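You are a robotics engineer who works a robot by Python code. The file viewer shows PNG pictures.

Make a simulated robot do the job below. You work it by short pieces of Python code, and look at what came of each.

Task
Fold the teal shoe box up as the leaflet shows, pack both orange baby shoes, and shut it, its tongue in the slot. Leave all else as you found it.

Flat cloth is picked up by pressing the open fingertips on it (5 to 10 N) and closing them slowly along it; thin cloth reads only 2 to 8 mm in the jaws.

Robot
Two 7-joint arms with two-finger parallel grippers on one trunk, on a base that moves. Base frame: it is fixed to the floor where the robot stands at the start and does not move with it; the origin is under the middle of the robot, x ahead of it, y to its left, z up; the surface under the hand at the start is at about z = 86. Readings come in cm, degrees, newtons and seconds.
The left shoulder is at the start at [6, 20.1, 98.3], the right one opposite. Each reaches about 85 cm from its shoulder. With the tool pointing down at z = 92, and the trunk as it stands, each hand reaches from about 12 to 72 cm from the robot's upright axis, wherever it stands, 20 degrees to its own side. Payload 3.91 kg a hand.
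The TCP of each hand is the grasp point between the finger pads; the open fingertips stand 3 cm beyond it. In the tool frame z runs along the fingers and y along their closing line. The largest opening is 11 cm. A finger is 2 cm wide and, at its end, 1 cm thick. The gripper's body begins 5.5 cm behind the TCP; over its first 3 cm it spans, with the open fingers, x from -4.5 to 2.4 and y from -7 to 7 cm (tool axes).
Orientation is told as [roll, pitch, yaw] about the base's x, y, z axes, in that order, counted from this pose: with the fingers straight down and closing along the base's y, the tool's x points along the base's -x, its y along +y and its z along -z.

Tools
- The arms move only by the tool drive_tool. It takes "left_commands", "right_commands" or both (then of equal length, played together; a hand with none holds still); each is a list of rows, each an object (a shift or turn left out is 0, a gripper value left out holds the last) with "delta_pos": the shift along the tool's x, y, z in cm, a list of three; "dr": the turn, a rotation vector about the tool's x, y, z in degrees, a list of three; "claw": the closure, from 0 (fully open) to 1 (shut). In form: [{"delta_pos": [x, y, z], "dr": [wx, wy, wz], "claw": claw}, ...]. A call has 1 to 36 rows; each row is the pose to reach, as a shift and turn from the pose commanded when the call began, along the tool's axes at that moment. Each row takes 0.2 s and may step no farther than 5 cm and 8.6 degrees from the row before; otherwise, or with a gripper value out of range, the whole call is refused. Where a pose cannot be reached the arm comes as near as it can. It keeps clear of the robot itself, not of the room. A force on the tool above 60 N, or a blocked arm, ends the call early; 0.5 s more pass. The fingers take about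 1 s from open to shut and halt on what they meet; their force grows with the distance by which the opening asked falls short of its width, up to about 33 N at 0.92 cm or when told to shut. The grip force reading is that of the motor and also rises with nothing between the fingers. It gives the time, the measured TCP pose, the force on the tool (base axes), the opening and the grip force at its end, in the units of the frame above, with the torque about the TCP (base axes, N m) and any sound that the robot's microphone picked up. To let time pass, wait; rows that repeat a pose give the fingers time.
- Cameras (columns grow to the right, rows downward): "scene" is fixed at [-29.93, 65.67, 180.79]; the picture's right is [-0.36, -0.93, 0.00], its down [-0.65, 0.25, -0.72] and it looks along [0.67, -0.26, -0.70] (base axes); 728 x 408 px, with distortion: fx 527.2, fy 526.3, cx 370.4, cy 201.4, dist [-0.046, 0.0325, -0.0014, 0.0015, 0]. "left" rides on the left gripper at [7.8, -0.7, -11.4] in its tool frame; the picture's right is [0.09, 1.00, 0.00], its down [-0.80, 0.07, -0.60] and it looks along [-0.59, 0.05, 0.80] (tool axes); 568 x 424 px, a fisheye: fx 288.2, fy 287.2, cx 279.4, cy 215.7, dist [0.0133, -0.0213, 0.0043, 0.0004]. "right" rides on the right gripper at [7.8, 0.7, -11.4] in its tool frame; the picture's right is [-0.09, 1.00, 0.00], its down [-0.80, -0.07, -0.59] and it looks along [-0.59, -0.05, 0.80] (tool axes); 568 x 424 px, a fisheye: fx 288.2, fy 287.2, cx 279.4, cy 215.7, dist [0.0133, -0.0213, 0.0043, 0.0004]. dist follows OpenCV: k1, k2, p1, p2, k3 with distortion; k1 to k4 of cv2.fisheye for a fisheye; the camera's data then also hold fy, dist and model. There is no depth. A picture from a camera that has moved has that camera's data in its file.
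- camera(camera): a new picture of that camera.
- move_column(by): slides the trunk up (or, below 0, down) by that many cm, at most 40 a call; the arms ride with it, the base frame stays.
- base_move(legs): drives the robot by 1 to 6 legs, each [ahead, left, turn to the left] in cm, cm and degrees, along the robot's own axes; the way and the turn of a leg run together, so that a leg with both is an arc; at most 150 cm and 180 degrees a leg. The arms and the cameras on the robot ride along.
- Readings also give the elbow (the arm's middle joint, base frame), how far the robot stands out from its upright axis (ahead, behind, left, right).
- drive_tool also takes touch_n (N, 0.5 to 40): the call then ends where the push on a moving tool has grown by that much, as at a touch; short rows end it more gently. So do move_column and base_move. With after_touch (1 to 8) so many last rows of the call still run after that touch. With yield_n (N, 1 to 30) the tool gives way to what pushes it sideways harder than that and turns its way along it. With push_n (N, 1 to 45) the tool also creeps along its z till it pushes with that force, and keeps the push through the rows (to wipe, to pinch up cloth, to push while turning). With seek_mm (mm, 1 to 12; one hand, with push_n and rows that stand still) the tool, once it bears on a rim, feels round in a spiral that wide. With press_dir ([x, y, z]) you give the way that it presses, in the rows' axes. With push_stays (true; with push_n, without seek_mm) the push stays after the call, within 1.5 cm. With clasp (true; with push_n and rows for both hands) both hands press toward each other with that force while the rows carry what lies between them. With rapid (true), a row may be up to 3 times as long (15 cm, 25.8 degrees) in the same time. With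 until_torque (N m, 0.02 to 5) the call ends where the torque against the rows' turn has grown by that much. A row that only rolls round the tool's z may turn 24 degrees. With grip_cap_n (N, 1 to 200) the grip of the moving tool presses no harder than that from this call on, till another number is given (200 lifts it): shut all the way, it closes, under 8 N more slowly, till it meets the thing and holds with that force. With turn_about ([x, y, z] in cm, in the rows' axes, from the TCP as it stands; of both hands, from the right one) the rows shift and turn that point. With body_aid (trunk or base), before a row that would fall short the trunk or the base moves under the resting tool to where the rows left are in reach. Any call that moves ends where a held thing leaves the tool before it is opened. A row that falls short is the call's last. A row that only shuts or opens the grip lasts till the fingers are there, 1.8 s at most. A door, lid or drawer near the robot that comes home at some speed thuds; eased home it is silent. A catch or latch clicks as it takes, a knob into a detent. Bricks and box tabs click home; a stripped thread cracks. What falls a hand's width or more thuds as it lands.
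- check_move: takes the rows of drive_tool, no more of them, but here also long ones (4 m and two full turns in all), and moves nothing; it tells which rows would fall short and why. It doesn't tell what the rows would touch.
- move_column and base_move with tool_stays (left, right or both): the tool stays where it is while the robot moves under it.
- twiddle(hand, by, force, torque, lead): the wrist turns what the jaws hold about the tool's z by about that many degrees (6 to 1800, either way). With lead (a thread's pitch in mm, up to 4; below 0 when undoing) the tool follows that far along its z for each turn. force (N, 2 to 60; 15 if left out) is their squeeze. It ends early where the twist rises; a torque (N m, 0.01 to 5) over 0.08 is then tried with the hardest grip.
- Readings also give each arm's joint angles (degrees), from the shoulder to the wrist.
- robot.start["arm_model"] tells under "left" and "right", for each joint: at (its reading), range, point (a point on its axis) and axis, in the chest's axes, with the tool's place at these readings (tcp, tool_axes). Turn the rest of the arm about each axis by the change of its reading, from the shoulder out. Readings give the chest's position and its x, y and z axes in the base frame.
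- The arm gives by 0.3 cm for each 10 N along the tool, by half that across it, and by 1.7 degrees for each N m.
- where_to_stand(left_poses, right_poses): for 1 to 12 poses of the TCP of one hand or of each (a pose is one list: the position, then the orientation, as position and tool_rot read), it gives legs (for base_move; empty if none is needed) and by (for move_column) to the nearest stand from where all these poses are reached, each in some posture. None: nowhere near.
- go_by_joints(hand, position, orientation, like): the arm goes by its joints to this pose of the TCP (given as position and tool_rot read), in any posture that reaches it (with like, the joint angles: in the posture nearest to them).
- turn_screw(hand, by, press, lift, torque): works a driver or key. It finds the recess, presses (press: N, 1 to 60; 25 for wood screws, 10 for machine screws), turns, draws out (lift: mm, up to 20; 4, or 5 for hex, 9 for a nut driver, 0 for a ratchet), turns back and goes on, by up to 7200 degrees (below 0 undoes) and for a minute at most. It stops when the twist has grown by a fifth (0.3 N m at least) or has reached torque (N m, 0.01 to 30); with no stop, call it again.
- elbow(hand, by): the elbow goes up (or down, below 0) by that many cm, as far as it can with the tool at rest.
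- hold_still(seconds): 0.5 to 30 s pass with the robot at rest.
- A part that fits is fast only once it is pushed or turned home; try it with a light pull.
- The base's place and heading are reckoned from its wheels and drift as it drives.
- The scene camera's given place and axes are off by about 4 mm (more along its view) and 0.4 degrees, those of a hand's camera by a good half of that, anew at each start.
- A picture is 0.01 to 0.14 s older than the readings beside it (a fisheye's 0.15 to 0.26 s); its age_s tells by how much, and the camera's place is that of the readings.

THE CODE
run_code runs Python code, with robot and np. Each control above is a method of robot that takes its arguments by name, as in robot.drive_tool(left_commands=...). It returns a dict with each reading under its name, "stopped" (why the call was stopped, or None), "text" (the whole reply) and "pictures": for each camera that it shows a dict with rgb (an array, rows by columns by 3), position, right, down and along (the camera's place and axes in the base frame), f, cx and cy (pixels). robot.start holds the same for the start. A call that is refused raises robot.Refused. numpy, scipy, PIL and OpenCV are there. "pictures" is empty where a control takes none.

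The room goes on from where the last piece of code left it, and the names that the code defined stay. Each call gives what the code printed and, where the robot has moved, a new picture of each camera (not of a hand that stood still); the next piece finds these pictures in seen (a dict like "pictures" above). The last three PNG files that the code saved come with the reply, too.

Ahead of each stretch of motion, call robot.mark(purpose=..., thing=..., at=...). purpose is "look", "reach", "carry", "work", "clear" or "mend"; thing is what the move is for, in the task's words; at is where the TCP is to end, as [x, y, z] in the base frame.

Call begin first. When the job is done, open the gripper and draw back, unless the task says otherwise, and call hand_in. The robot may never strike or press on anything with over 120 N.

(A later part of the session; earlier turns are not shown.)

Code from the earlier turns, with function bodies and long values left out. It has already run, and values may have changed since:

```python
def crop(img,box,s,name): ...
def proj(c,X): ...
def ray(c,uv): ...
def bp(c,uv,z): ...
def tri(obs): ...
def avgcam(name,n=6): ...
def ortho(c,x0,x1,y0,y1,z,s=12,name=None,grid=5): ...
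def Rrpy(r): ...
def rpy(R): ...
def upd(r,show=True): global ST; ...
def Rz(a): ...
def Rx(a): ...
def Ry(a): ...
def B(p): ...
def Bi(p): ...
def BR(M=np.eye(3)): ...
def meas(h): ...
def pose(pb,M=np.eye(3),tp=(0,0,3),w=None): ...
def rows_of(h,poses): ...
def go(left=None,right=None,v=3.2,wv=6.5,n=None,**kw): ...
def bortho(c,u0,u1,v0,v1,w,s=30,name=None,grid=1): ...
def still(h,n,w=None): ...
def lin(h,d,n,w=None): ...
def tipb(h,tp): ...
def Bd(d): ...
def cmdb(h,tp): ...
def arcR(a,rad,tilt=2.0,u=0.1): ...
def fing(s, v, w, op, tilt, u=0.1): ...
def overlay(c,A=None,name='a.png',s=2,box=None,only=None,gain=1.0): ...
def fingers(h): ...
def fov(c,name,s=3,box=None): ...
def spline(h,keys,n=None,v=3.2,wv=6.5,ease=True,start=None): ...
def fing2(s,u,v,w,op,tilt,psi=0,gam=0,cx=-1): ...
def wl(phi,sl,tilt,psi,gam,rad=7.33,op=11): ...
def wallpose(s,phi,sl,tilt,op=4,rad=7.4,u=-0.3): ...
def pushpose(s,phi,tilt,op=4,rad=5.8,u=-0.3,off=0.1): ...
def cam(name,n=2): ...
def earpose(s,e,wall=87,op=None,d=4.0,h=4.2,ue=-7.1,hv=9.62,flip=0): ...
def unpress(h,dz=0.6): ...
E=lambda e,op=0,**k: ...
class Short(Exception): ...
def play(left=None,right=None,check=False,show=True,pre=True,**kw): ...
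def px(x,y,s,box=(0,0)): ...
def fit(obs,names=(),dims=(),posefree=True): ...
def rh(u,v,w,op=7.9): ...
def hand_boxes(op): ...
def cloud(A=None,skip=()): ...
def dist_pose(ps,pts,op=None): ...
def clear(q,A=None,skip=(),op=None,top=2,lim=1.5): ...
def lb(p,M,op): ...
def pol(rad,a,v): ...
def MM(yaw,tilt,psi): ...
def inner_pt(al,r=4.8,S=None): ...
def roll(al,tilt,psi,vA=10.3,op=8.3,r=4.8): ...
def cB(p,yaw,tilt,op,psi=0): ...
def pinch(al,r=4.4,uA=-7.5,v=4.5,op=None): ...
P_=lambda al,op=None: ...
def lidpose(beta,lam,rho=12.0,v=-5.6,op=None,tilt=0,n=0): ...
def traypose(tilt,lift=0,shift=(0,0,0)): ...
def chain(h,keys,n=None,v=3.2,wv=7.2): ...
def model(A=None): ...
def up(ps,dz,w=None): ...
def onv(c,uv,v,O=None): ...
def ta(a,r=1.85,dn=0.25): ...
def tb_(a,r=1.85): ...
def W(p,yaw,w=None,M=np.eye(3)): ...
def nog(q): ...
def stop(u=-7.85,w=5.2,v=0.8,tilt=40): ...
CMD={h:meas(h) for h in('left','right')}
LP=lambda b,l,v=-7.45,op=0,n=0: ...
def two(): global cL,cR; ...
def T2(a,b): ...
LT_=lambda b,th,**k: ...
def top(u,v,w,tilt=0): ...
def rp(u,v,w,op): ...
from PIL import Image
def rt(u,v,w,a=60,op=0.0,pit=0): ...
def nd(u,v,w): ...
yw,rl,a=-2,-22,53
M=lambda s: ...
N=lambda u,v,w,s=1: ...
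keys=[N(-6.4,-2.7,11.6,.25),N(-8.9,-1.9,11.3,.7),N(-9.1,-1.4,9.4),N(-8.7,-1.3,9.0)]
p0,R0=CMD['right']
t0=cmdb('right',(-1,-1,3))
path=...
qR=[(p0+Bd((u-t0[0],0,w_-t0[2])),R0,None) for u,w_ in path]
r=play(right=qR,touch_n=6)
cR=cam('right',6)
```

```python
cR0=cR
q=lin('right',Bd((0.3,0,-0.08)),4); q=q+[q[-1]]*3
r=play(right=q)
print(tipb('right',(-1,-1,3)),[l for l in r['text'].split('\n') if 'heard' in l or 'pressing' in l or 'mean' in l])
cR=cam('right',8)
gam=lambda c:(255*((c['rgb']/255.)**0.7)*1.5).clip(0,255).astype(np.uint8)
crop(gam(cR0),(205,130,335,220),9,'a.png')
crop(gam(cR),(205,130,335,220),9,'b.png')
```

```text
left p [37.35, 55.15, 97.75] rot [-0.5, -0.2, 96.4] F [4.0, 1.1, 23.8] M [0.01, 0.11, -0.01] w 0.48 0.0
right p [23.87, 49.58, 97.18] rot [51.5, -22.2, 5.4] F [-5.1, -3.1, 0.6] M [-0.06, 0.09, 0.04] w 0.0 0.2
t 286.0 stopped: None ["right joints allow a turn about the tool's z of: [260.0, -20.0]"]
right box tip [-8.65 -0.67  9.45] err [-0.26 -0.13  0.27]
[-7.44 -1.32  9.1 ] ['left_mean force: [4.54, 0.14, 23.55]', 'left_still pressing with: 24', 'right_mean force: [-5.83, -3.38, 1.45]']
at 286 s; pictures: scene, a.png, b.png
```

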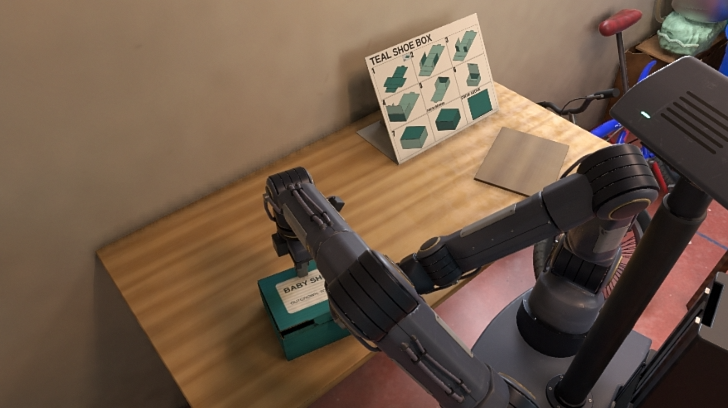

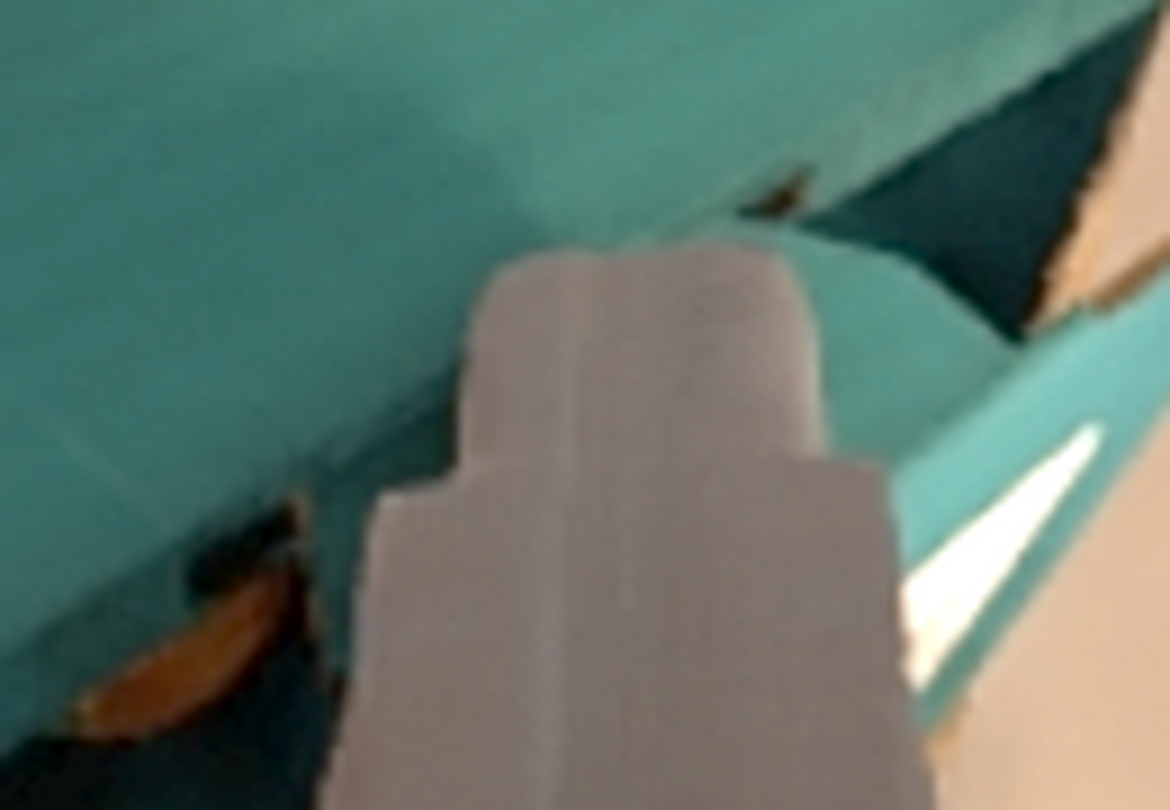

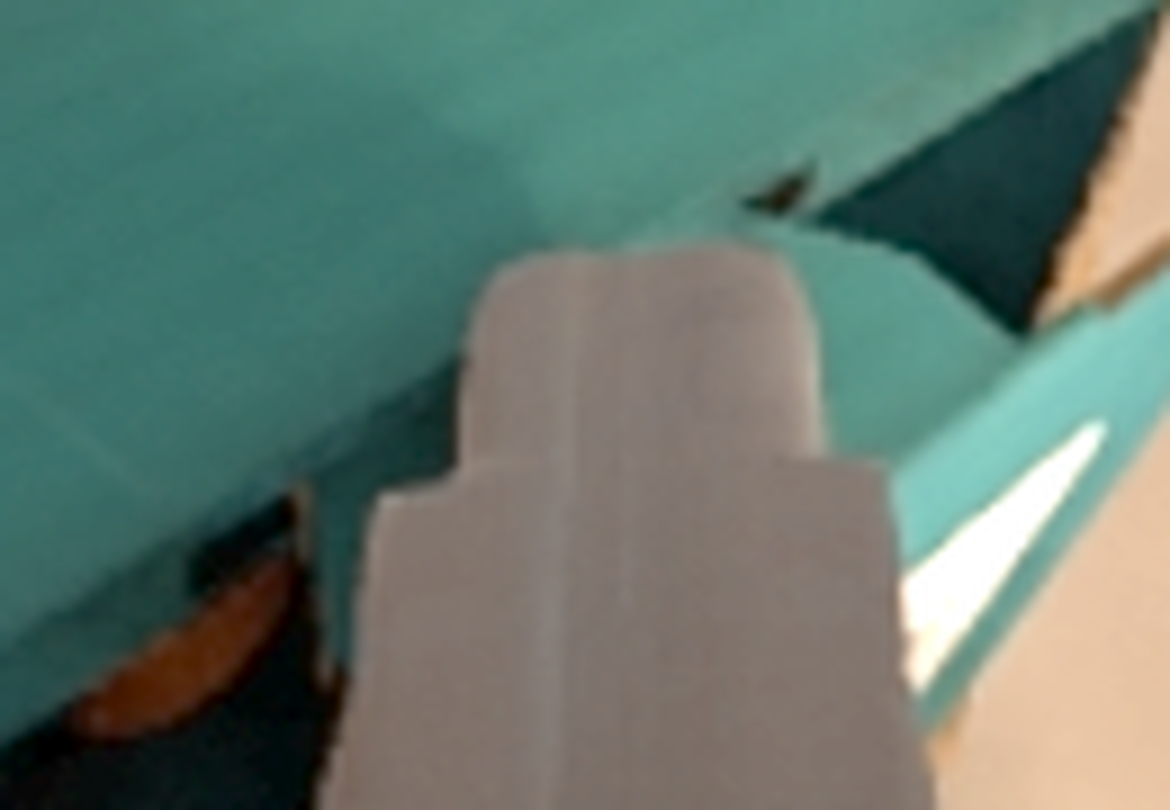

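```python
cR0=cR
q=lin('right',Bd((0.0,-0.1,-0.35)),4); q=q+[q[-1]]*3
r=play(right=q)
print(tipb('right',(-1,-1,3)),[l for l in r['text'].split('\n') if 'heard' in l or 'pressing' in l or 'mean' in l])
cR=cam('right',8)
crop(gam(cR),(205,130,335,220),9,'b.png')
```

```text
left p [37.34, 55.16, 97.75] rot [-0.5, -0.2, 96.4] F [4.0, -0.5, 23.3] M [0.0, 0.12, -0.01] w 0.48 0.0
right p [23.74, 49.7, 96.97] rot [51.9, -22.4, 5.3] F [-4.7, -0.4, 5.9] M [0.08, 0.03, 0.07] w 0.0 0.1
t 287.5 stopped: None ["right joints allow a turn about the tool's z of: [260.0, -10.0]"]
right box tip [-8.77 -0.53  9.26] err [-0.4   0.09  0.41]
[-7.55 -1.17  8.91] ['left_mean force: [4.88, 0.88, 23.96]', 'left_still pressing with: 24', 'right_mean force: [-5.12, -1.18, 6.29]']
at 288 s; pictures: scene, b.png
```

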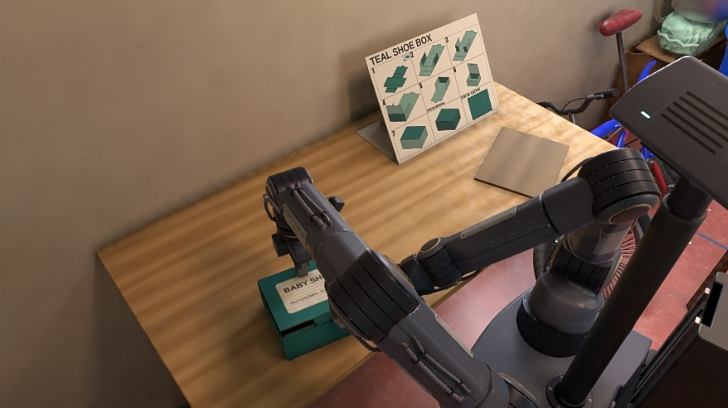

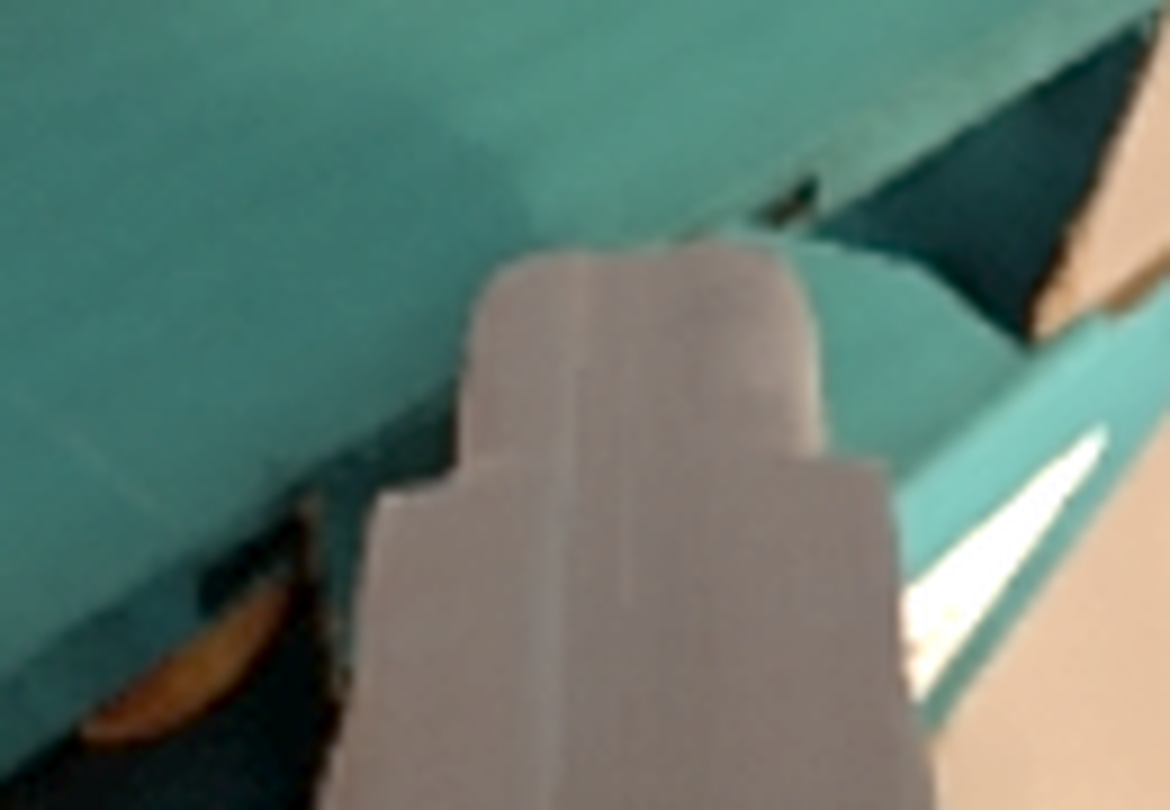

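```python
H={'286':cR0,'288':cR}
q=lin('right',Bd((0.08,0.0,0.66)),8); q=q+[q[-1]]*3
r=play(right=q)
print(tipb('right',(-1,-1,3)),[l for l in r['text'].split('\n') if 'heard' in l or 'pressing' in l or 'mean' in l])
cR=cam('right',8); H['290']=cR
crop(gam(cR),(205,130,335,220),9,'b.png')
```

```text
left p [37.44, 54.94, 97.86] rot [-0.3, -0.1, 96.6] F [4.1, 0.3, 24.5] M [0.0, 0.08, 0.07] w 0.5 0.0
right p [23.85, 49.64, 97.23] rot [51.2, -22.1, 5.5] F [-5.2, -1.6, -5.0] M [-0.13, 0.15, 0.11] w 0.0 1.2
t 289.8 stopped: None ["right joints allow a turn about the tool's z of: [260.0, -20.0]"]
right box tip [-8.67 -0.62  9.49] err [-0.37  0.02  0.01]
[-7.46 -1.27  9.14] ['left_mean force: [4.25, -0.41, 23.28]', 'left_still pressing with: 24', 'right_mean force: [-6.0, -0.57, -4.88]']
at 290 s; pictures: scene, b.png
```

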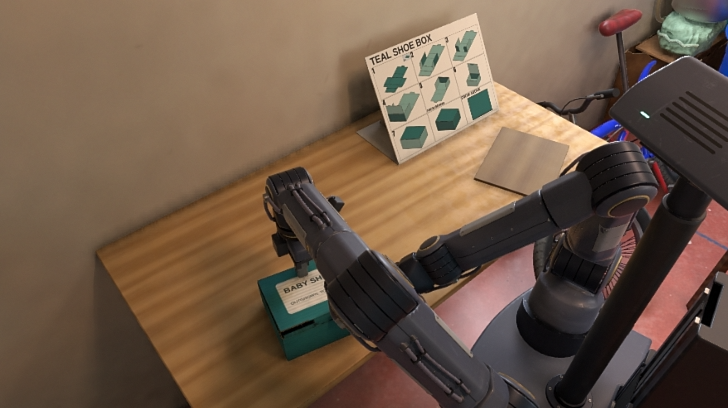

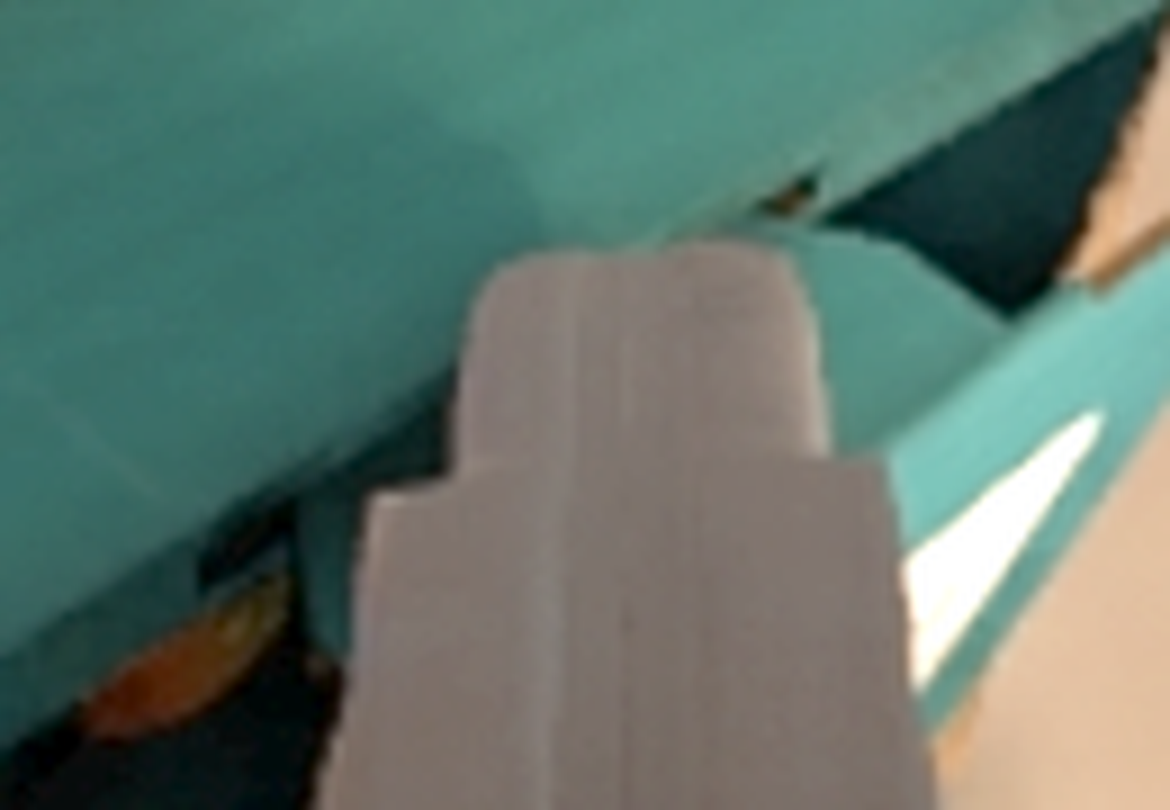

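```python
p0,R0=CMD['right']
path=[(-0.03,-0.2),(-0.08,-0.4),(-0.15,-0.6),(-0.25,-0.72),(-0.5,-0.72),(-1.0,-0.6),(-1.5,-0.3),(-1.7,0.0),(-1.7,0.0),(-1.7,0.0)]
qR=[(p0+Bd((a_,0,b_)),R0,None) for a_,b_ in path]
robot.mark(purpose="work",thing="lead the lid's tongue into the slot",at=list(map(float,qR[-1][0])))
r=play(right=qR)
print(tipb('right',(-1,-1,3)),[l for l in r['text'].split('\n') if 'heard' in l or 'pressing' in l or 'mean' in l])
cR=cam('right',8); H['292']=cR
crop(gam(cR),(190,90,370,230),6,'b.png')
```

```text
left p [37.3, 55.03, 97.47] rot [-0.4, -0.1, 96.4] F [1.0, -0.7, 24.5] M [-0.03, 0.01, 0.03] w 0.56 0.1
right p [22.48, 49.25, 97.45] rot [51.5, -22.4, 5.0] F [-0.7, 0.2, -0.9] M [0.0, -0.01, -0.01] w 0.0 0.0
t 292.1 stopped: None ["right joints allow a turn about the tool's z of: [260.0, -10.0]", 'heard: click']
right box tip [-10.05  -0.85   9.72] err [-0.05 -0.18  0.23]
[-8.84 -1.5   9.38] ['left_mean force: [0.84, -0.79, 24.62]', 'left_still pressing with: 24', 'right_mean force: [0.18, 0.07, 0.05]', 'heard: click']
at 292 s; pictures: scene, right, left, b.png
```

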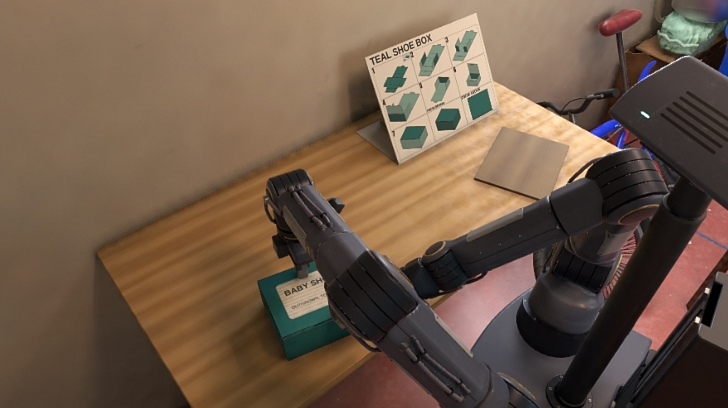

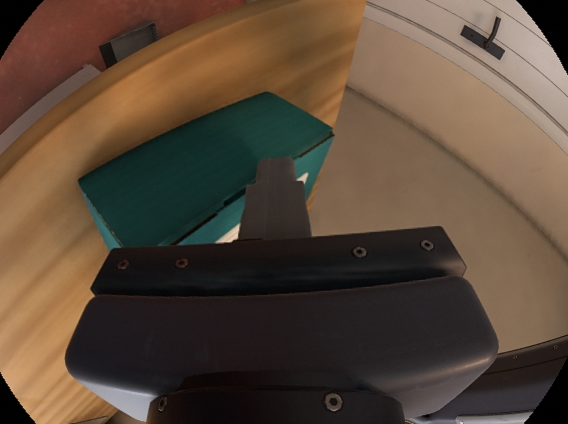

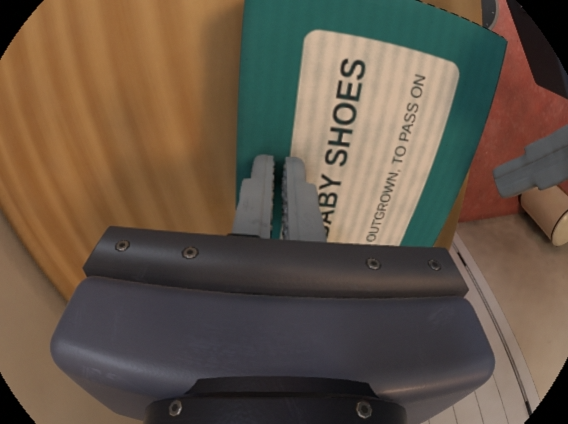

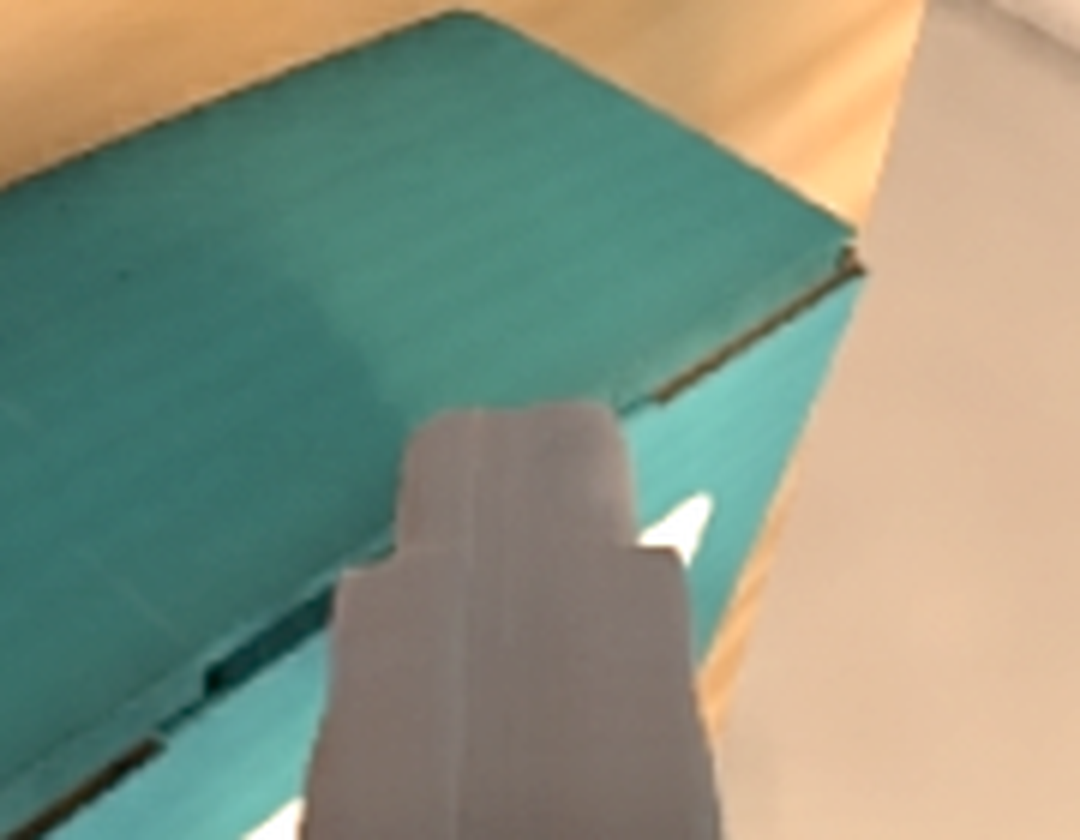

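```python
unpress('left',0.7)
keys=[pose((4.4,1.2,13.0),Rz(90),w=1.0),pose((1.0,8,21),Rz(80),w=6.0),pose((-3,14,25),Rz(70),w=10.5)]
qL=spline('left',keys,v=3.0)
robot.mark(purpose="clear",thing="shoe box",at=list(map(float,keys[-1][0])))
r=play(left=qL+[qL[-1]])
cR=cam('right',8); H['295']=cR
crop(gam(cR),(190,90,370,230),6,'b.png')
cS=cam('scene',6)
crop((cS['rgb']*1.6).clip(0,255).astype(np.uint8),(240,230,400,370),7,'c.png')
```

```text
left p [28.5, 67.28, 113.49] rot [0.4, 0.5, 76.4] F [-0.1, -0.4, -0.2] M [-0.03, 0.0, 0.03] w 10.33 0.0
right p [22.49, 49.52, 97.23] rot [51.5, -22.4, 5.1] F [0.7, 0.6, -0.2] M [-0.02, 0.02, 0.0] w 0.0 0.0
t 295.6 stopped: None ["left joints allow a turn about the tool's z of: [230.0, -130.0]"]
left box tip [-2.85 14.04 24.49] err [ 0.17  0.08 -0.51]
at 296 s; pictures: scene, left, b.png, c.png
```

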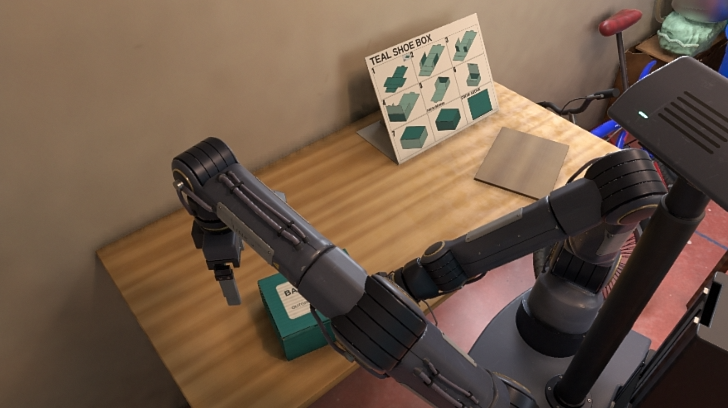

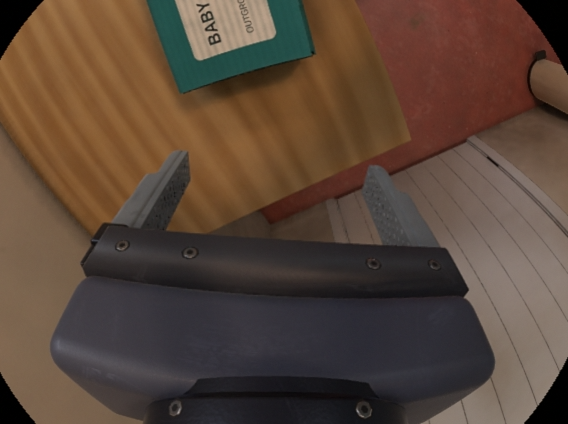

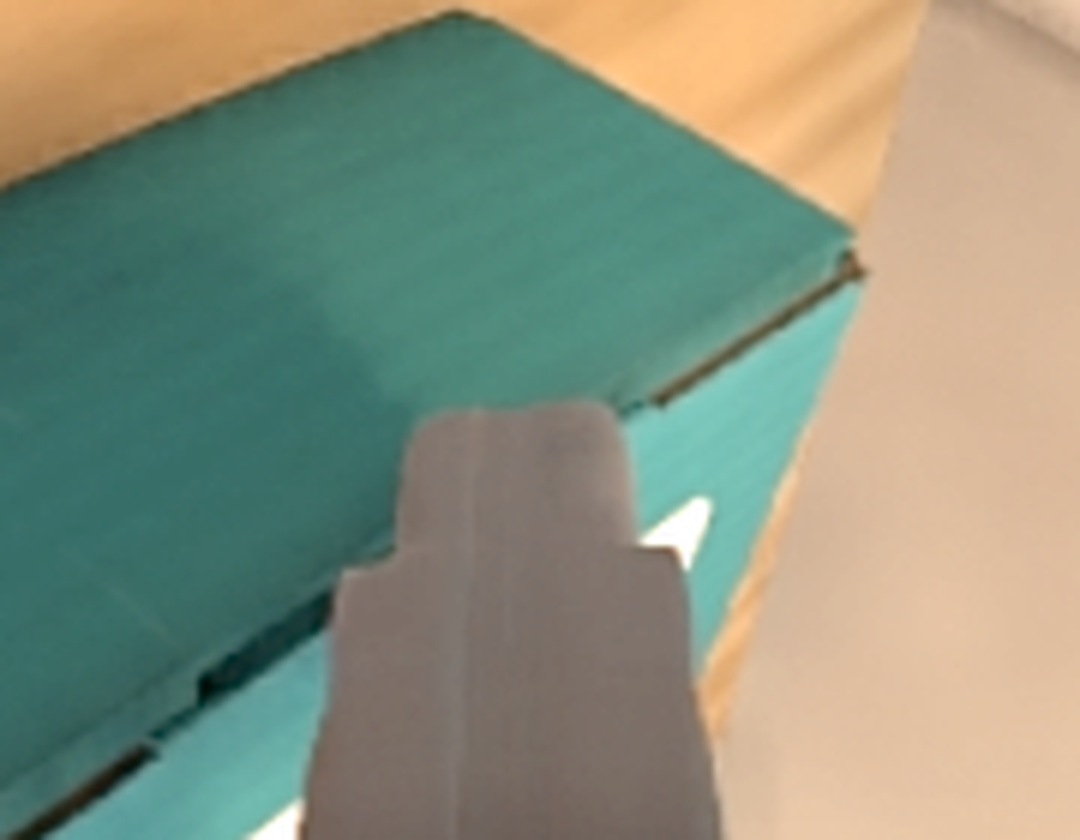

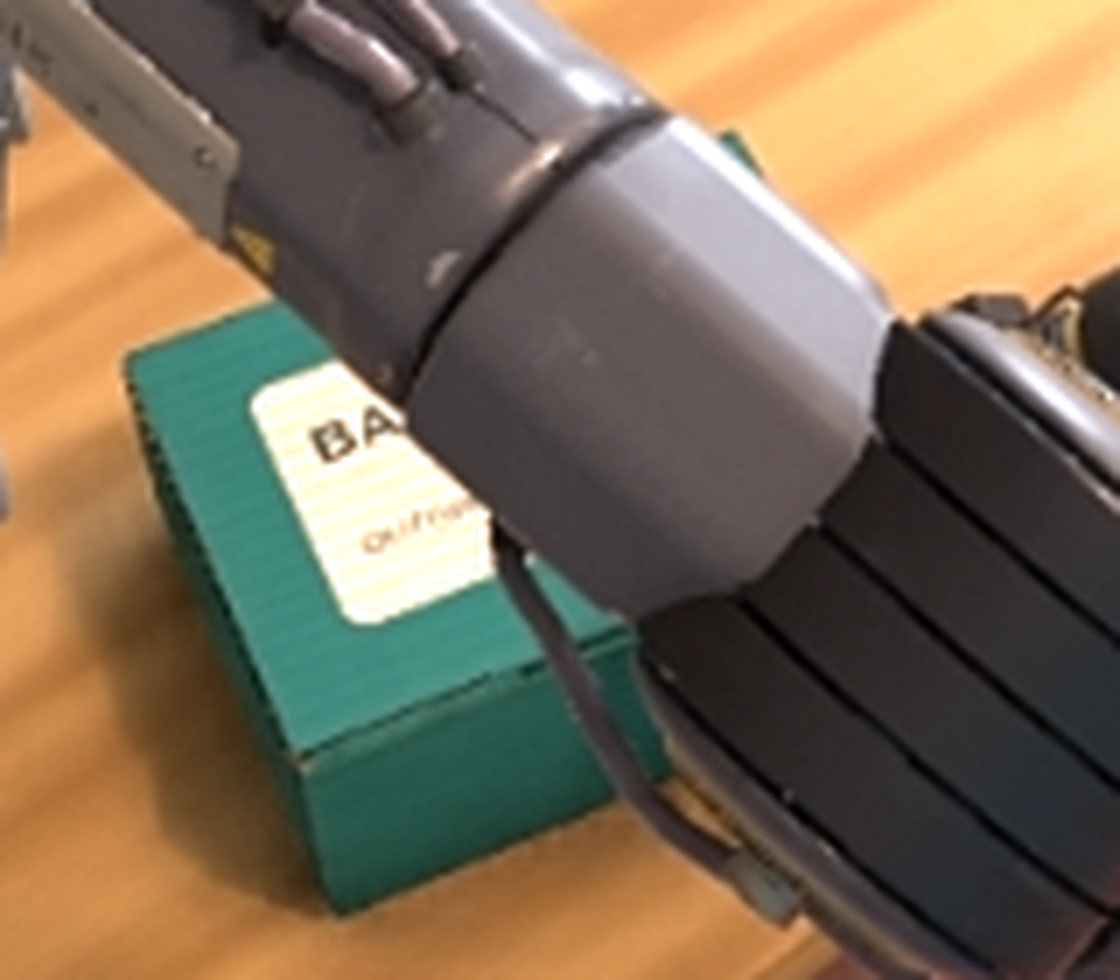

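```python
keys=[pose((-10,-3,14),Ry(-16)@Rx(52),w=1.0),pose((-4,-13,20),Ry(-6)@Rx(50),w=6.0),pose((2,-23,21),Rx(48),w=10.5)]
qR=spline('right',keys,v=3.0)
robot.mark(purpose="clear",thing="shoe box",at=list(map(float,keys[-1][0])))
r=play(right=qR+[qR[-1]])
cR=cam('right',8); H['299']=cR
crop((cR['rgb']*1.5).clip(0,255).astype(np.uint8),(150,0,430,220),4,'b.png')
cS=cam('scene',6)
s0=robot.start['pictures']['scene']['rgb']
Image.fromarray(np.vstack([s0,cS['rgb']]).astype(np.uint8)).resize((1092,1224),Image.LANCZOS).save('c.png')
cL=cam('left',6)
crop((cL['rgb']*1.5).clip(0,255).astype(np.uint8),(130,0,340,110),5,'a.png')
```

```text
left p [28.54, 67.32, 113.46] rot [0.4, 0.5, 76.4] F [0.0, -0.2, 0.3] M [0.01, 0.0, 0.0] w 10.33 0.1
right p [37.63, 28.66, 109.15] rot [48.1, -0.1, 6.6] F [0.4, 0.4, -0.4] M [0.0, 0.0, 0.03] w 10.45 0.1
t 299.3 stopped: None ["right joints allow a turn about the tool's z of: [280.0, -100.0]"]
right box tip [  1.93 -23.1   21.15] err [-0.06 -0.11  0.14]
at 299 s; pictures: scene, right, b.png, c.png, a.png
```

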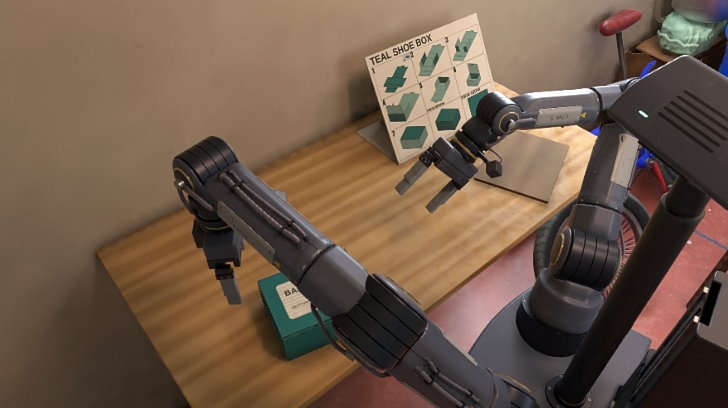

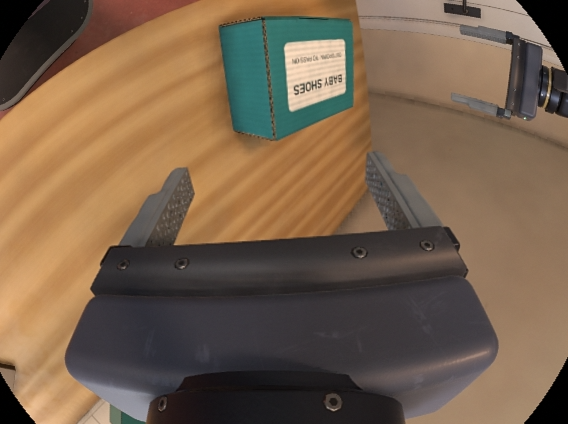

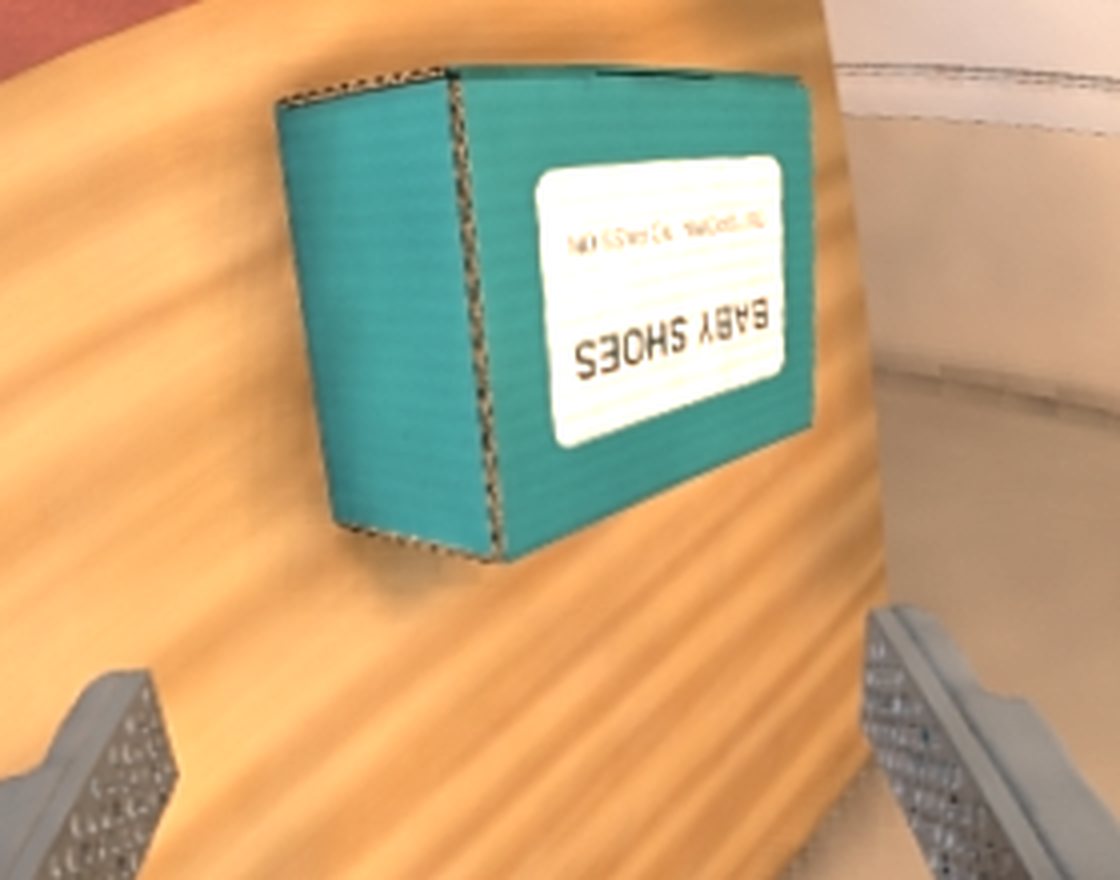

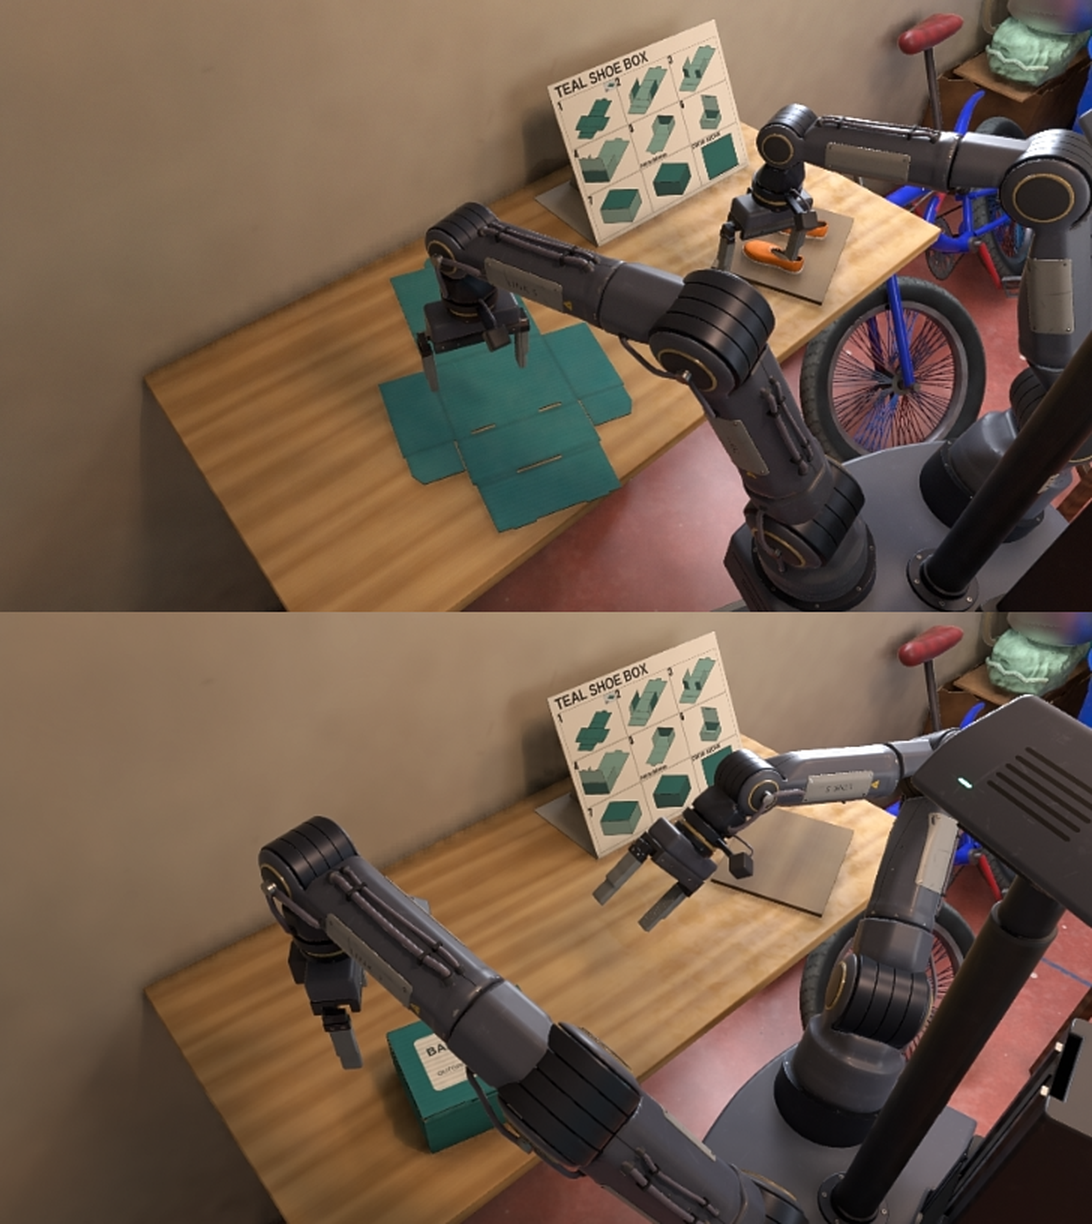

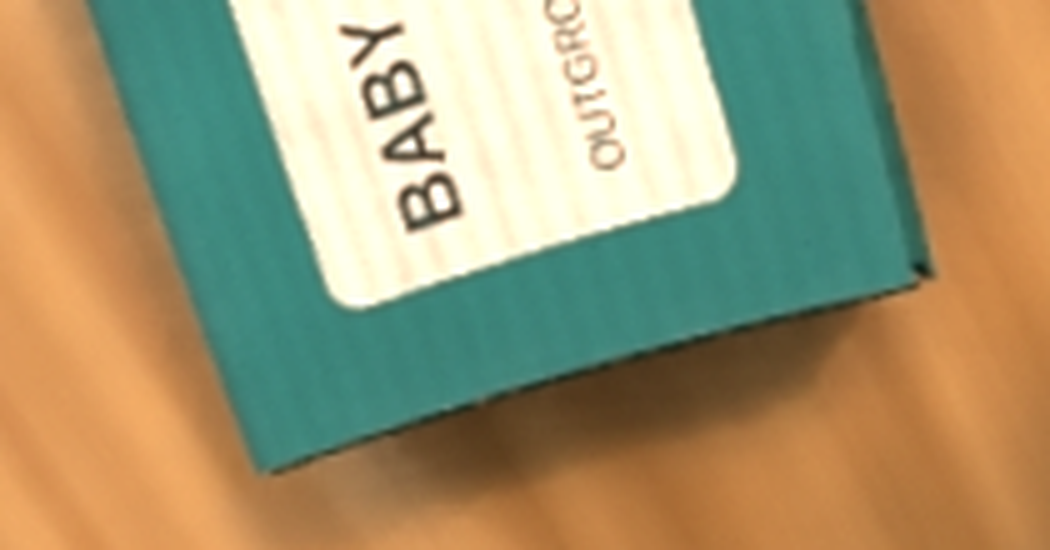

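Request:
hand_in()

```text
Handed in.
```

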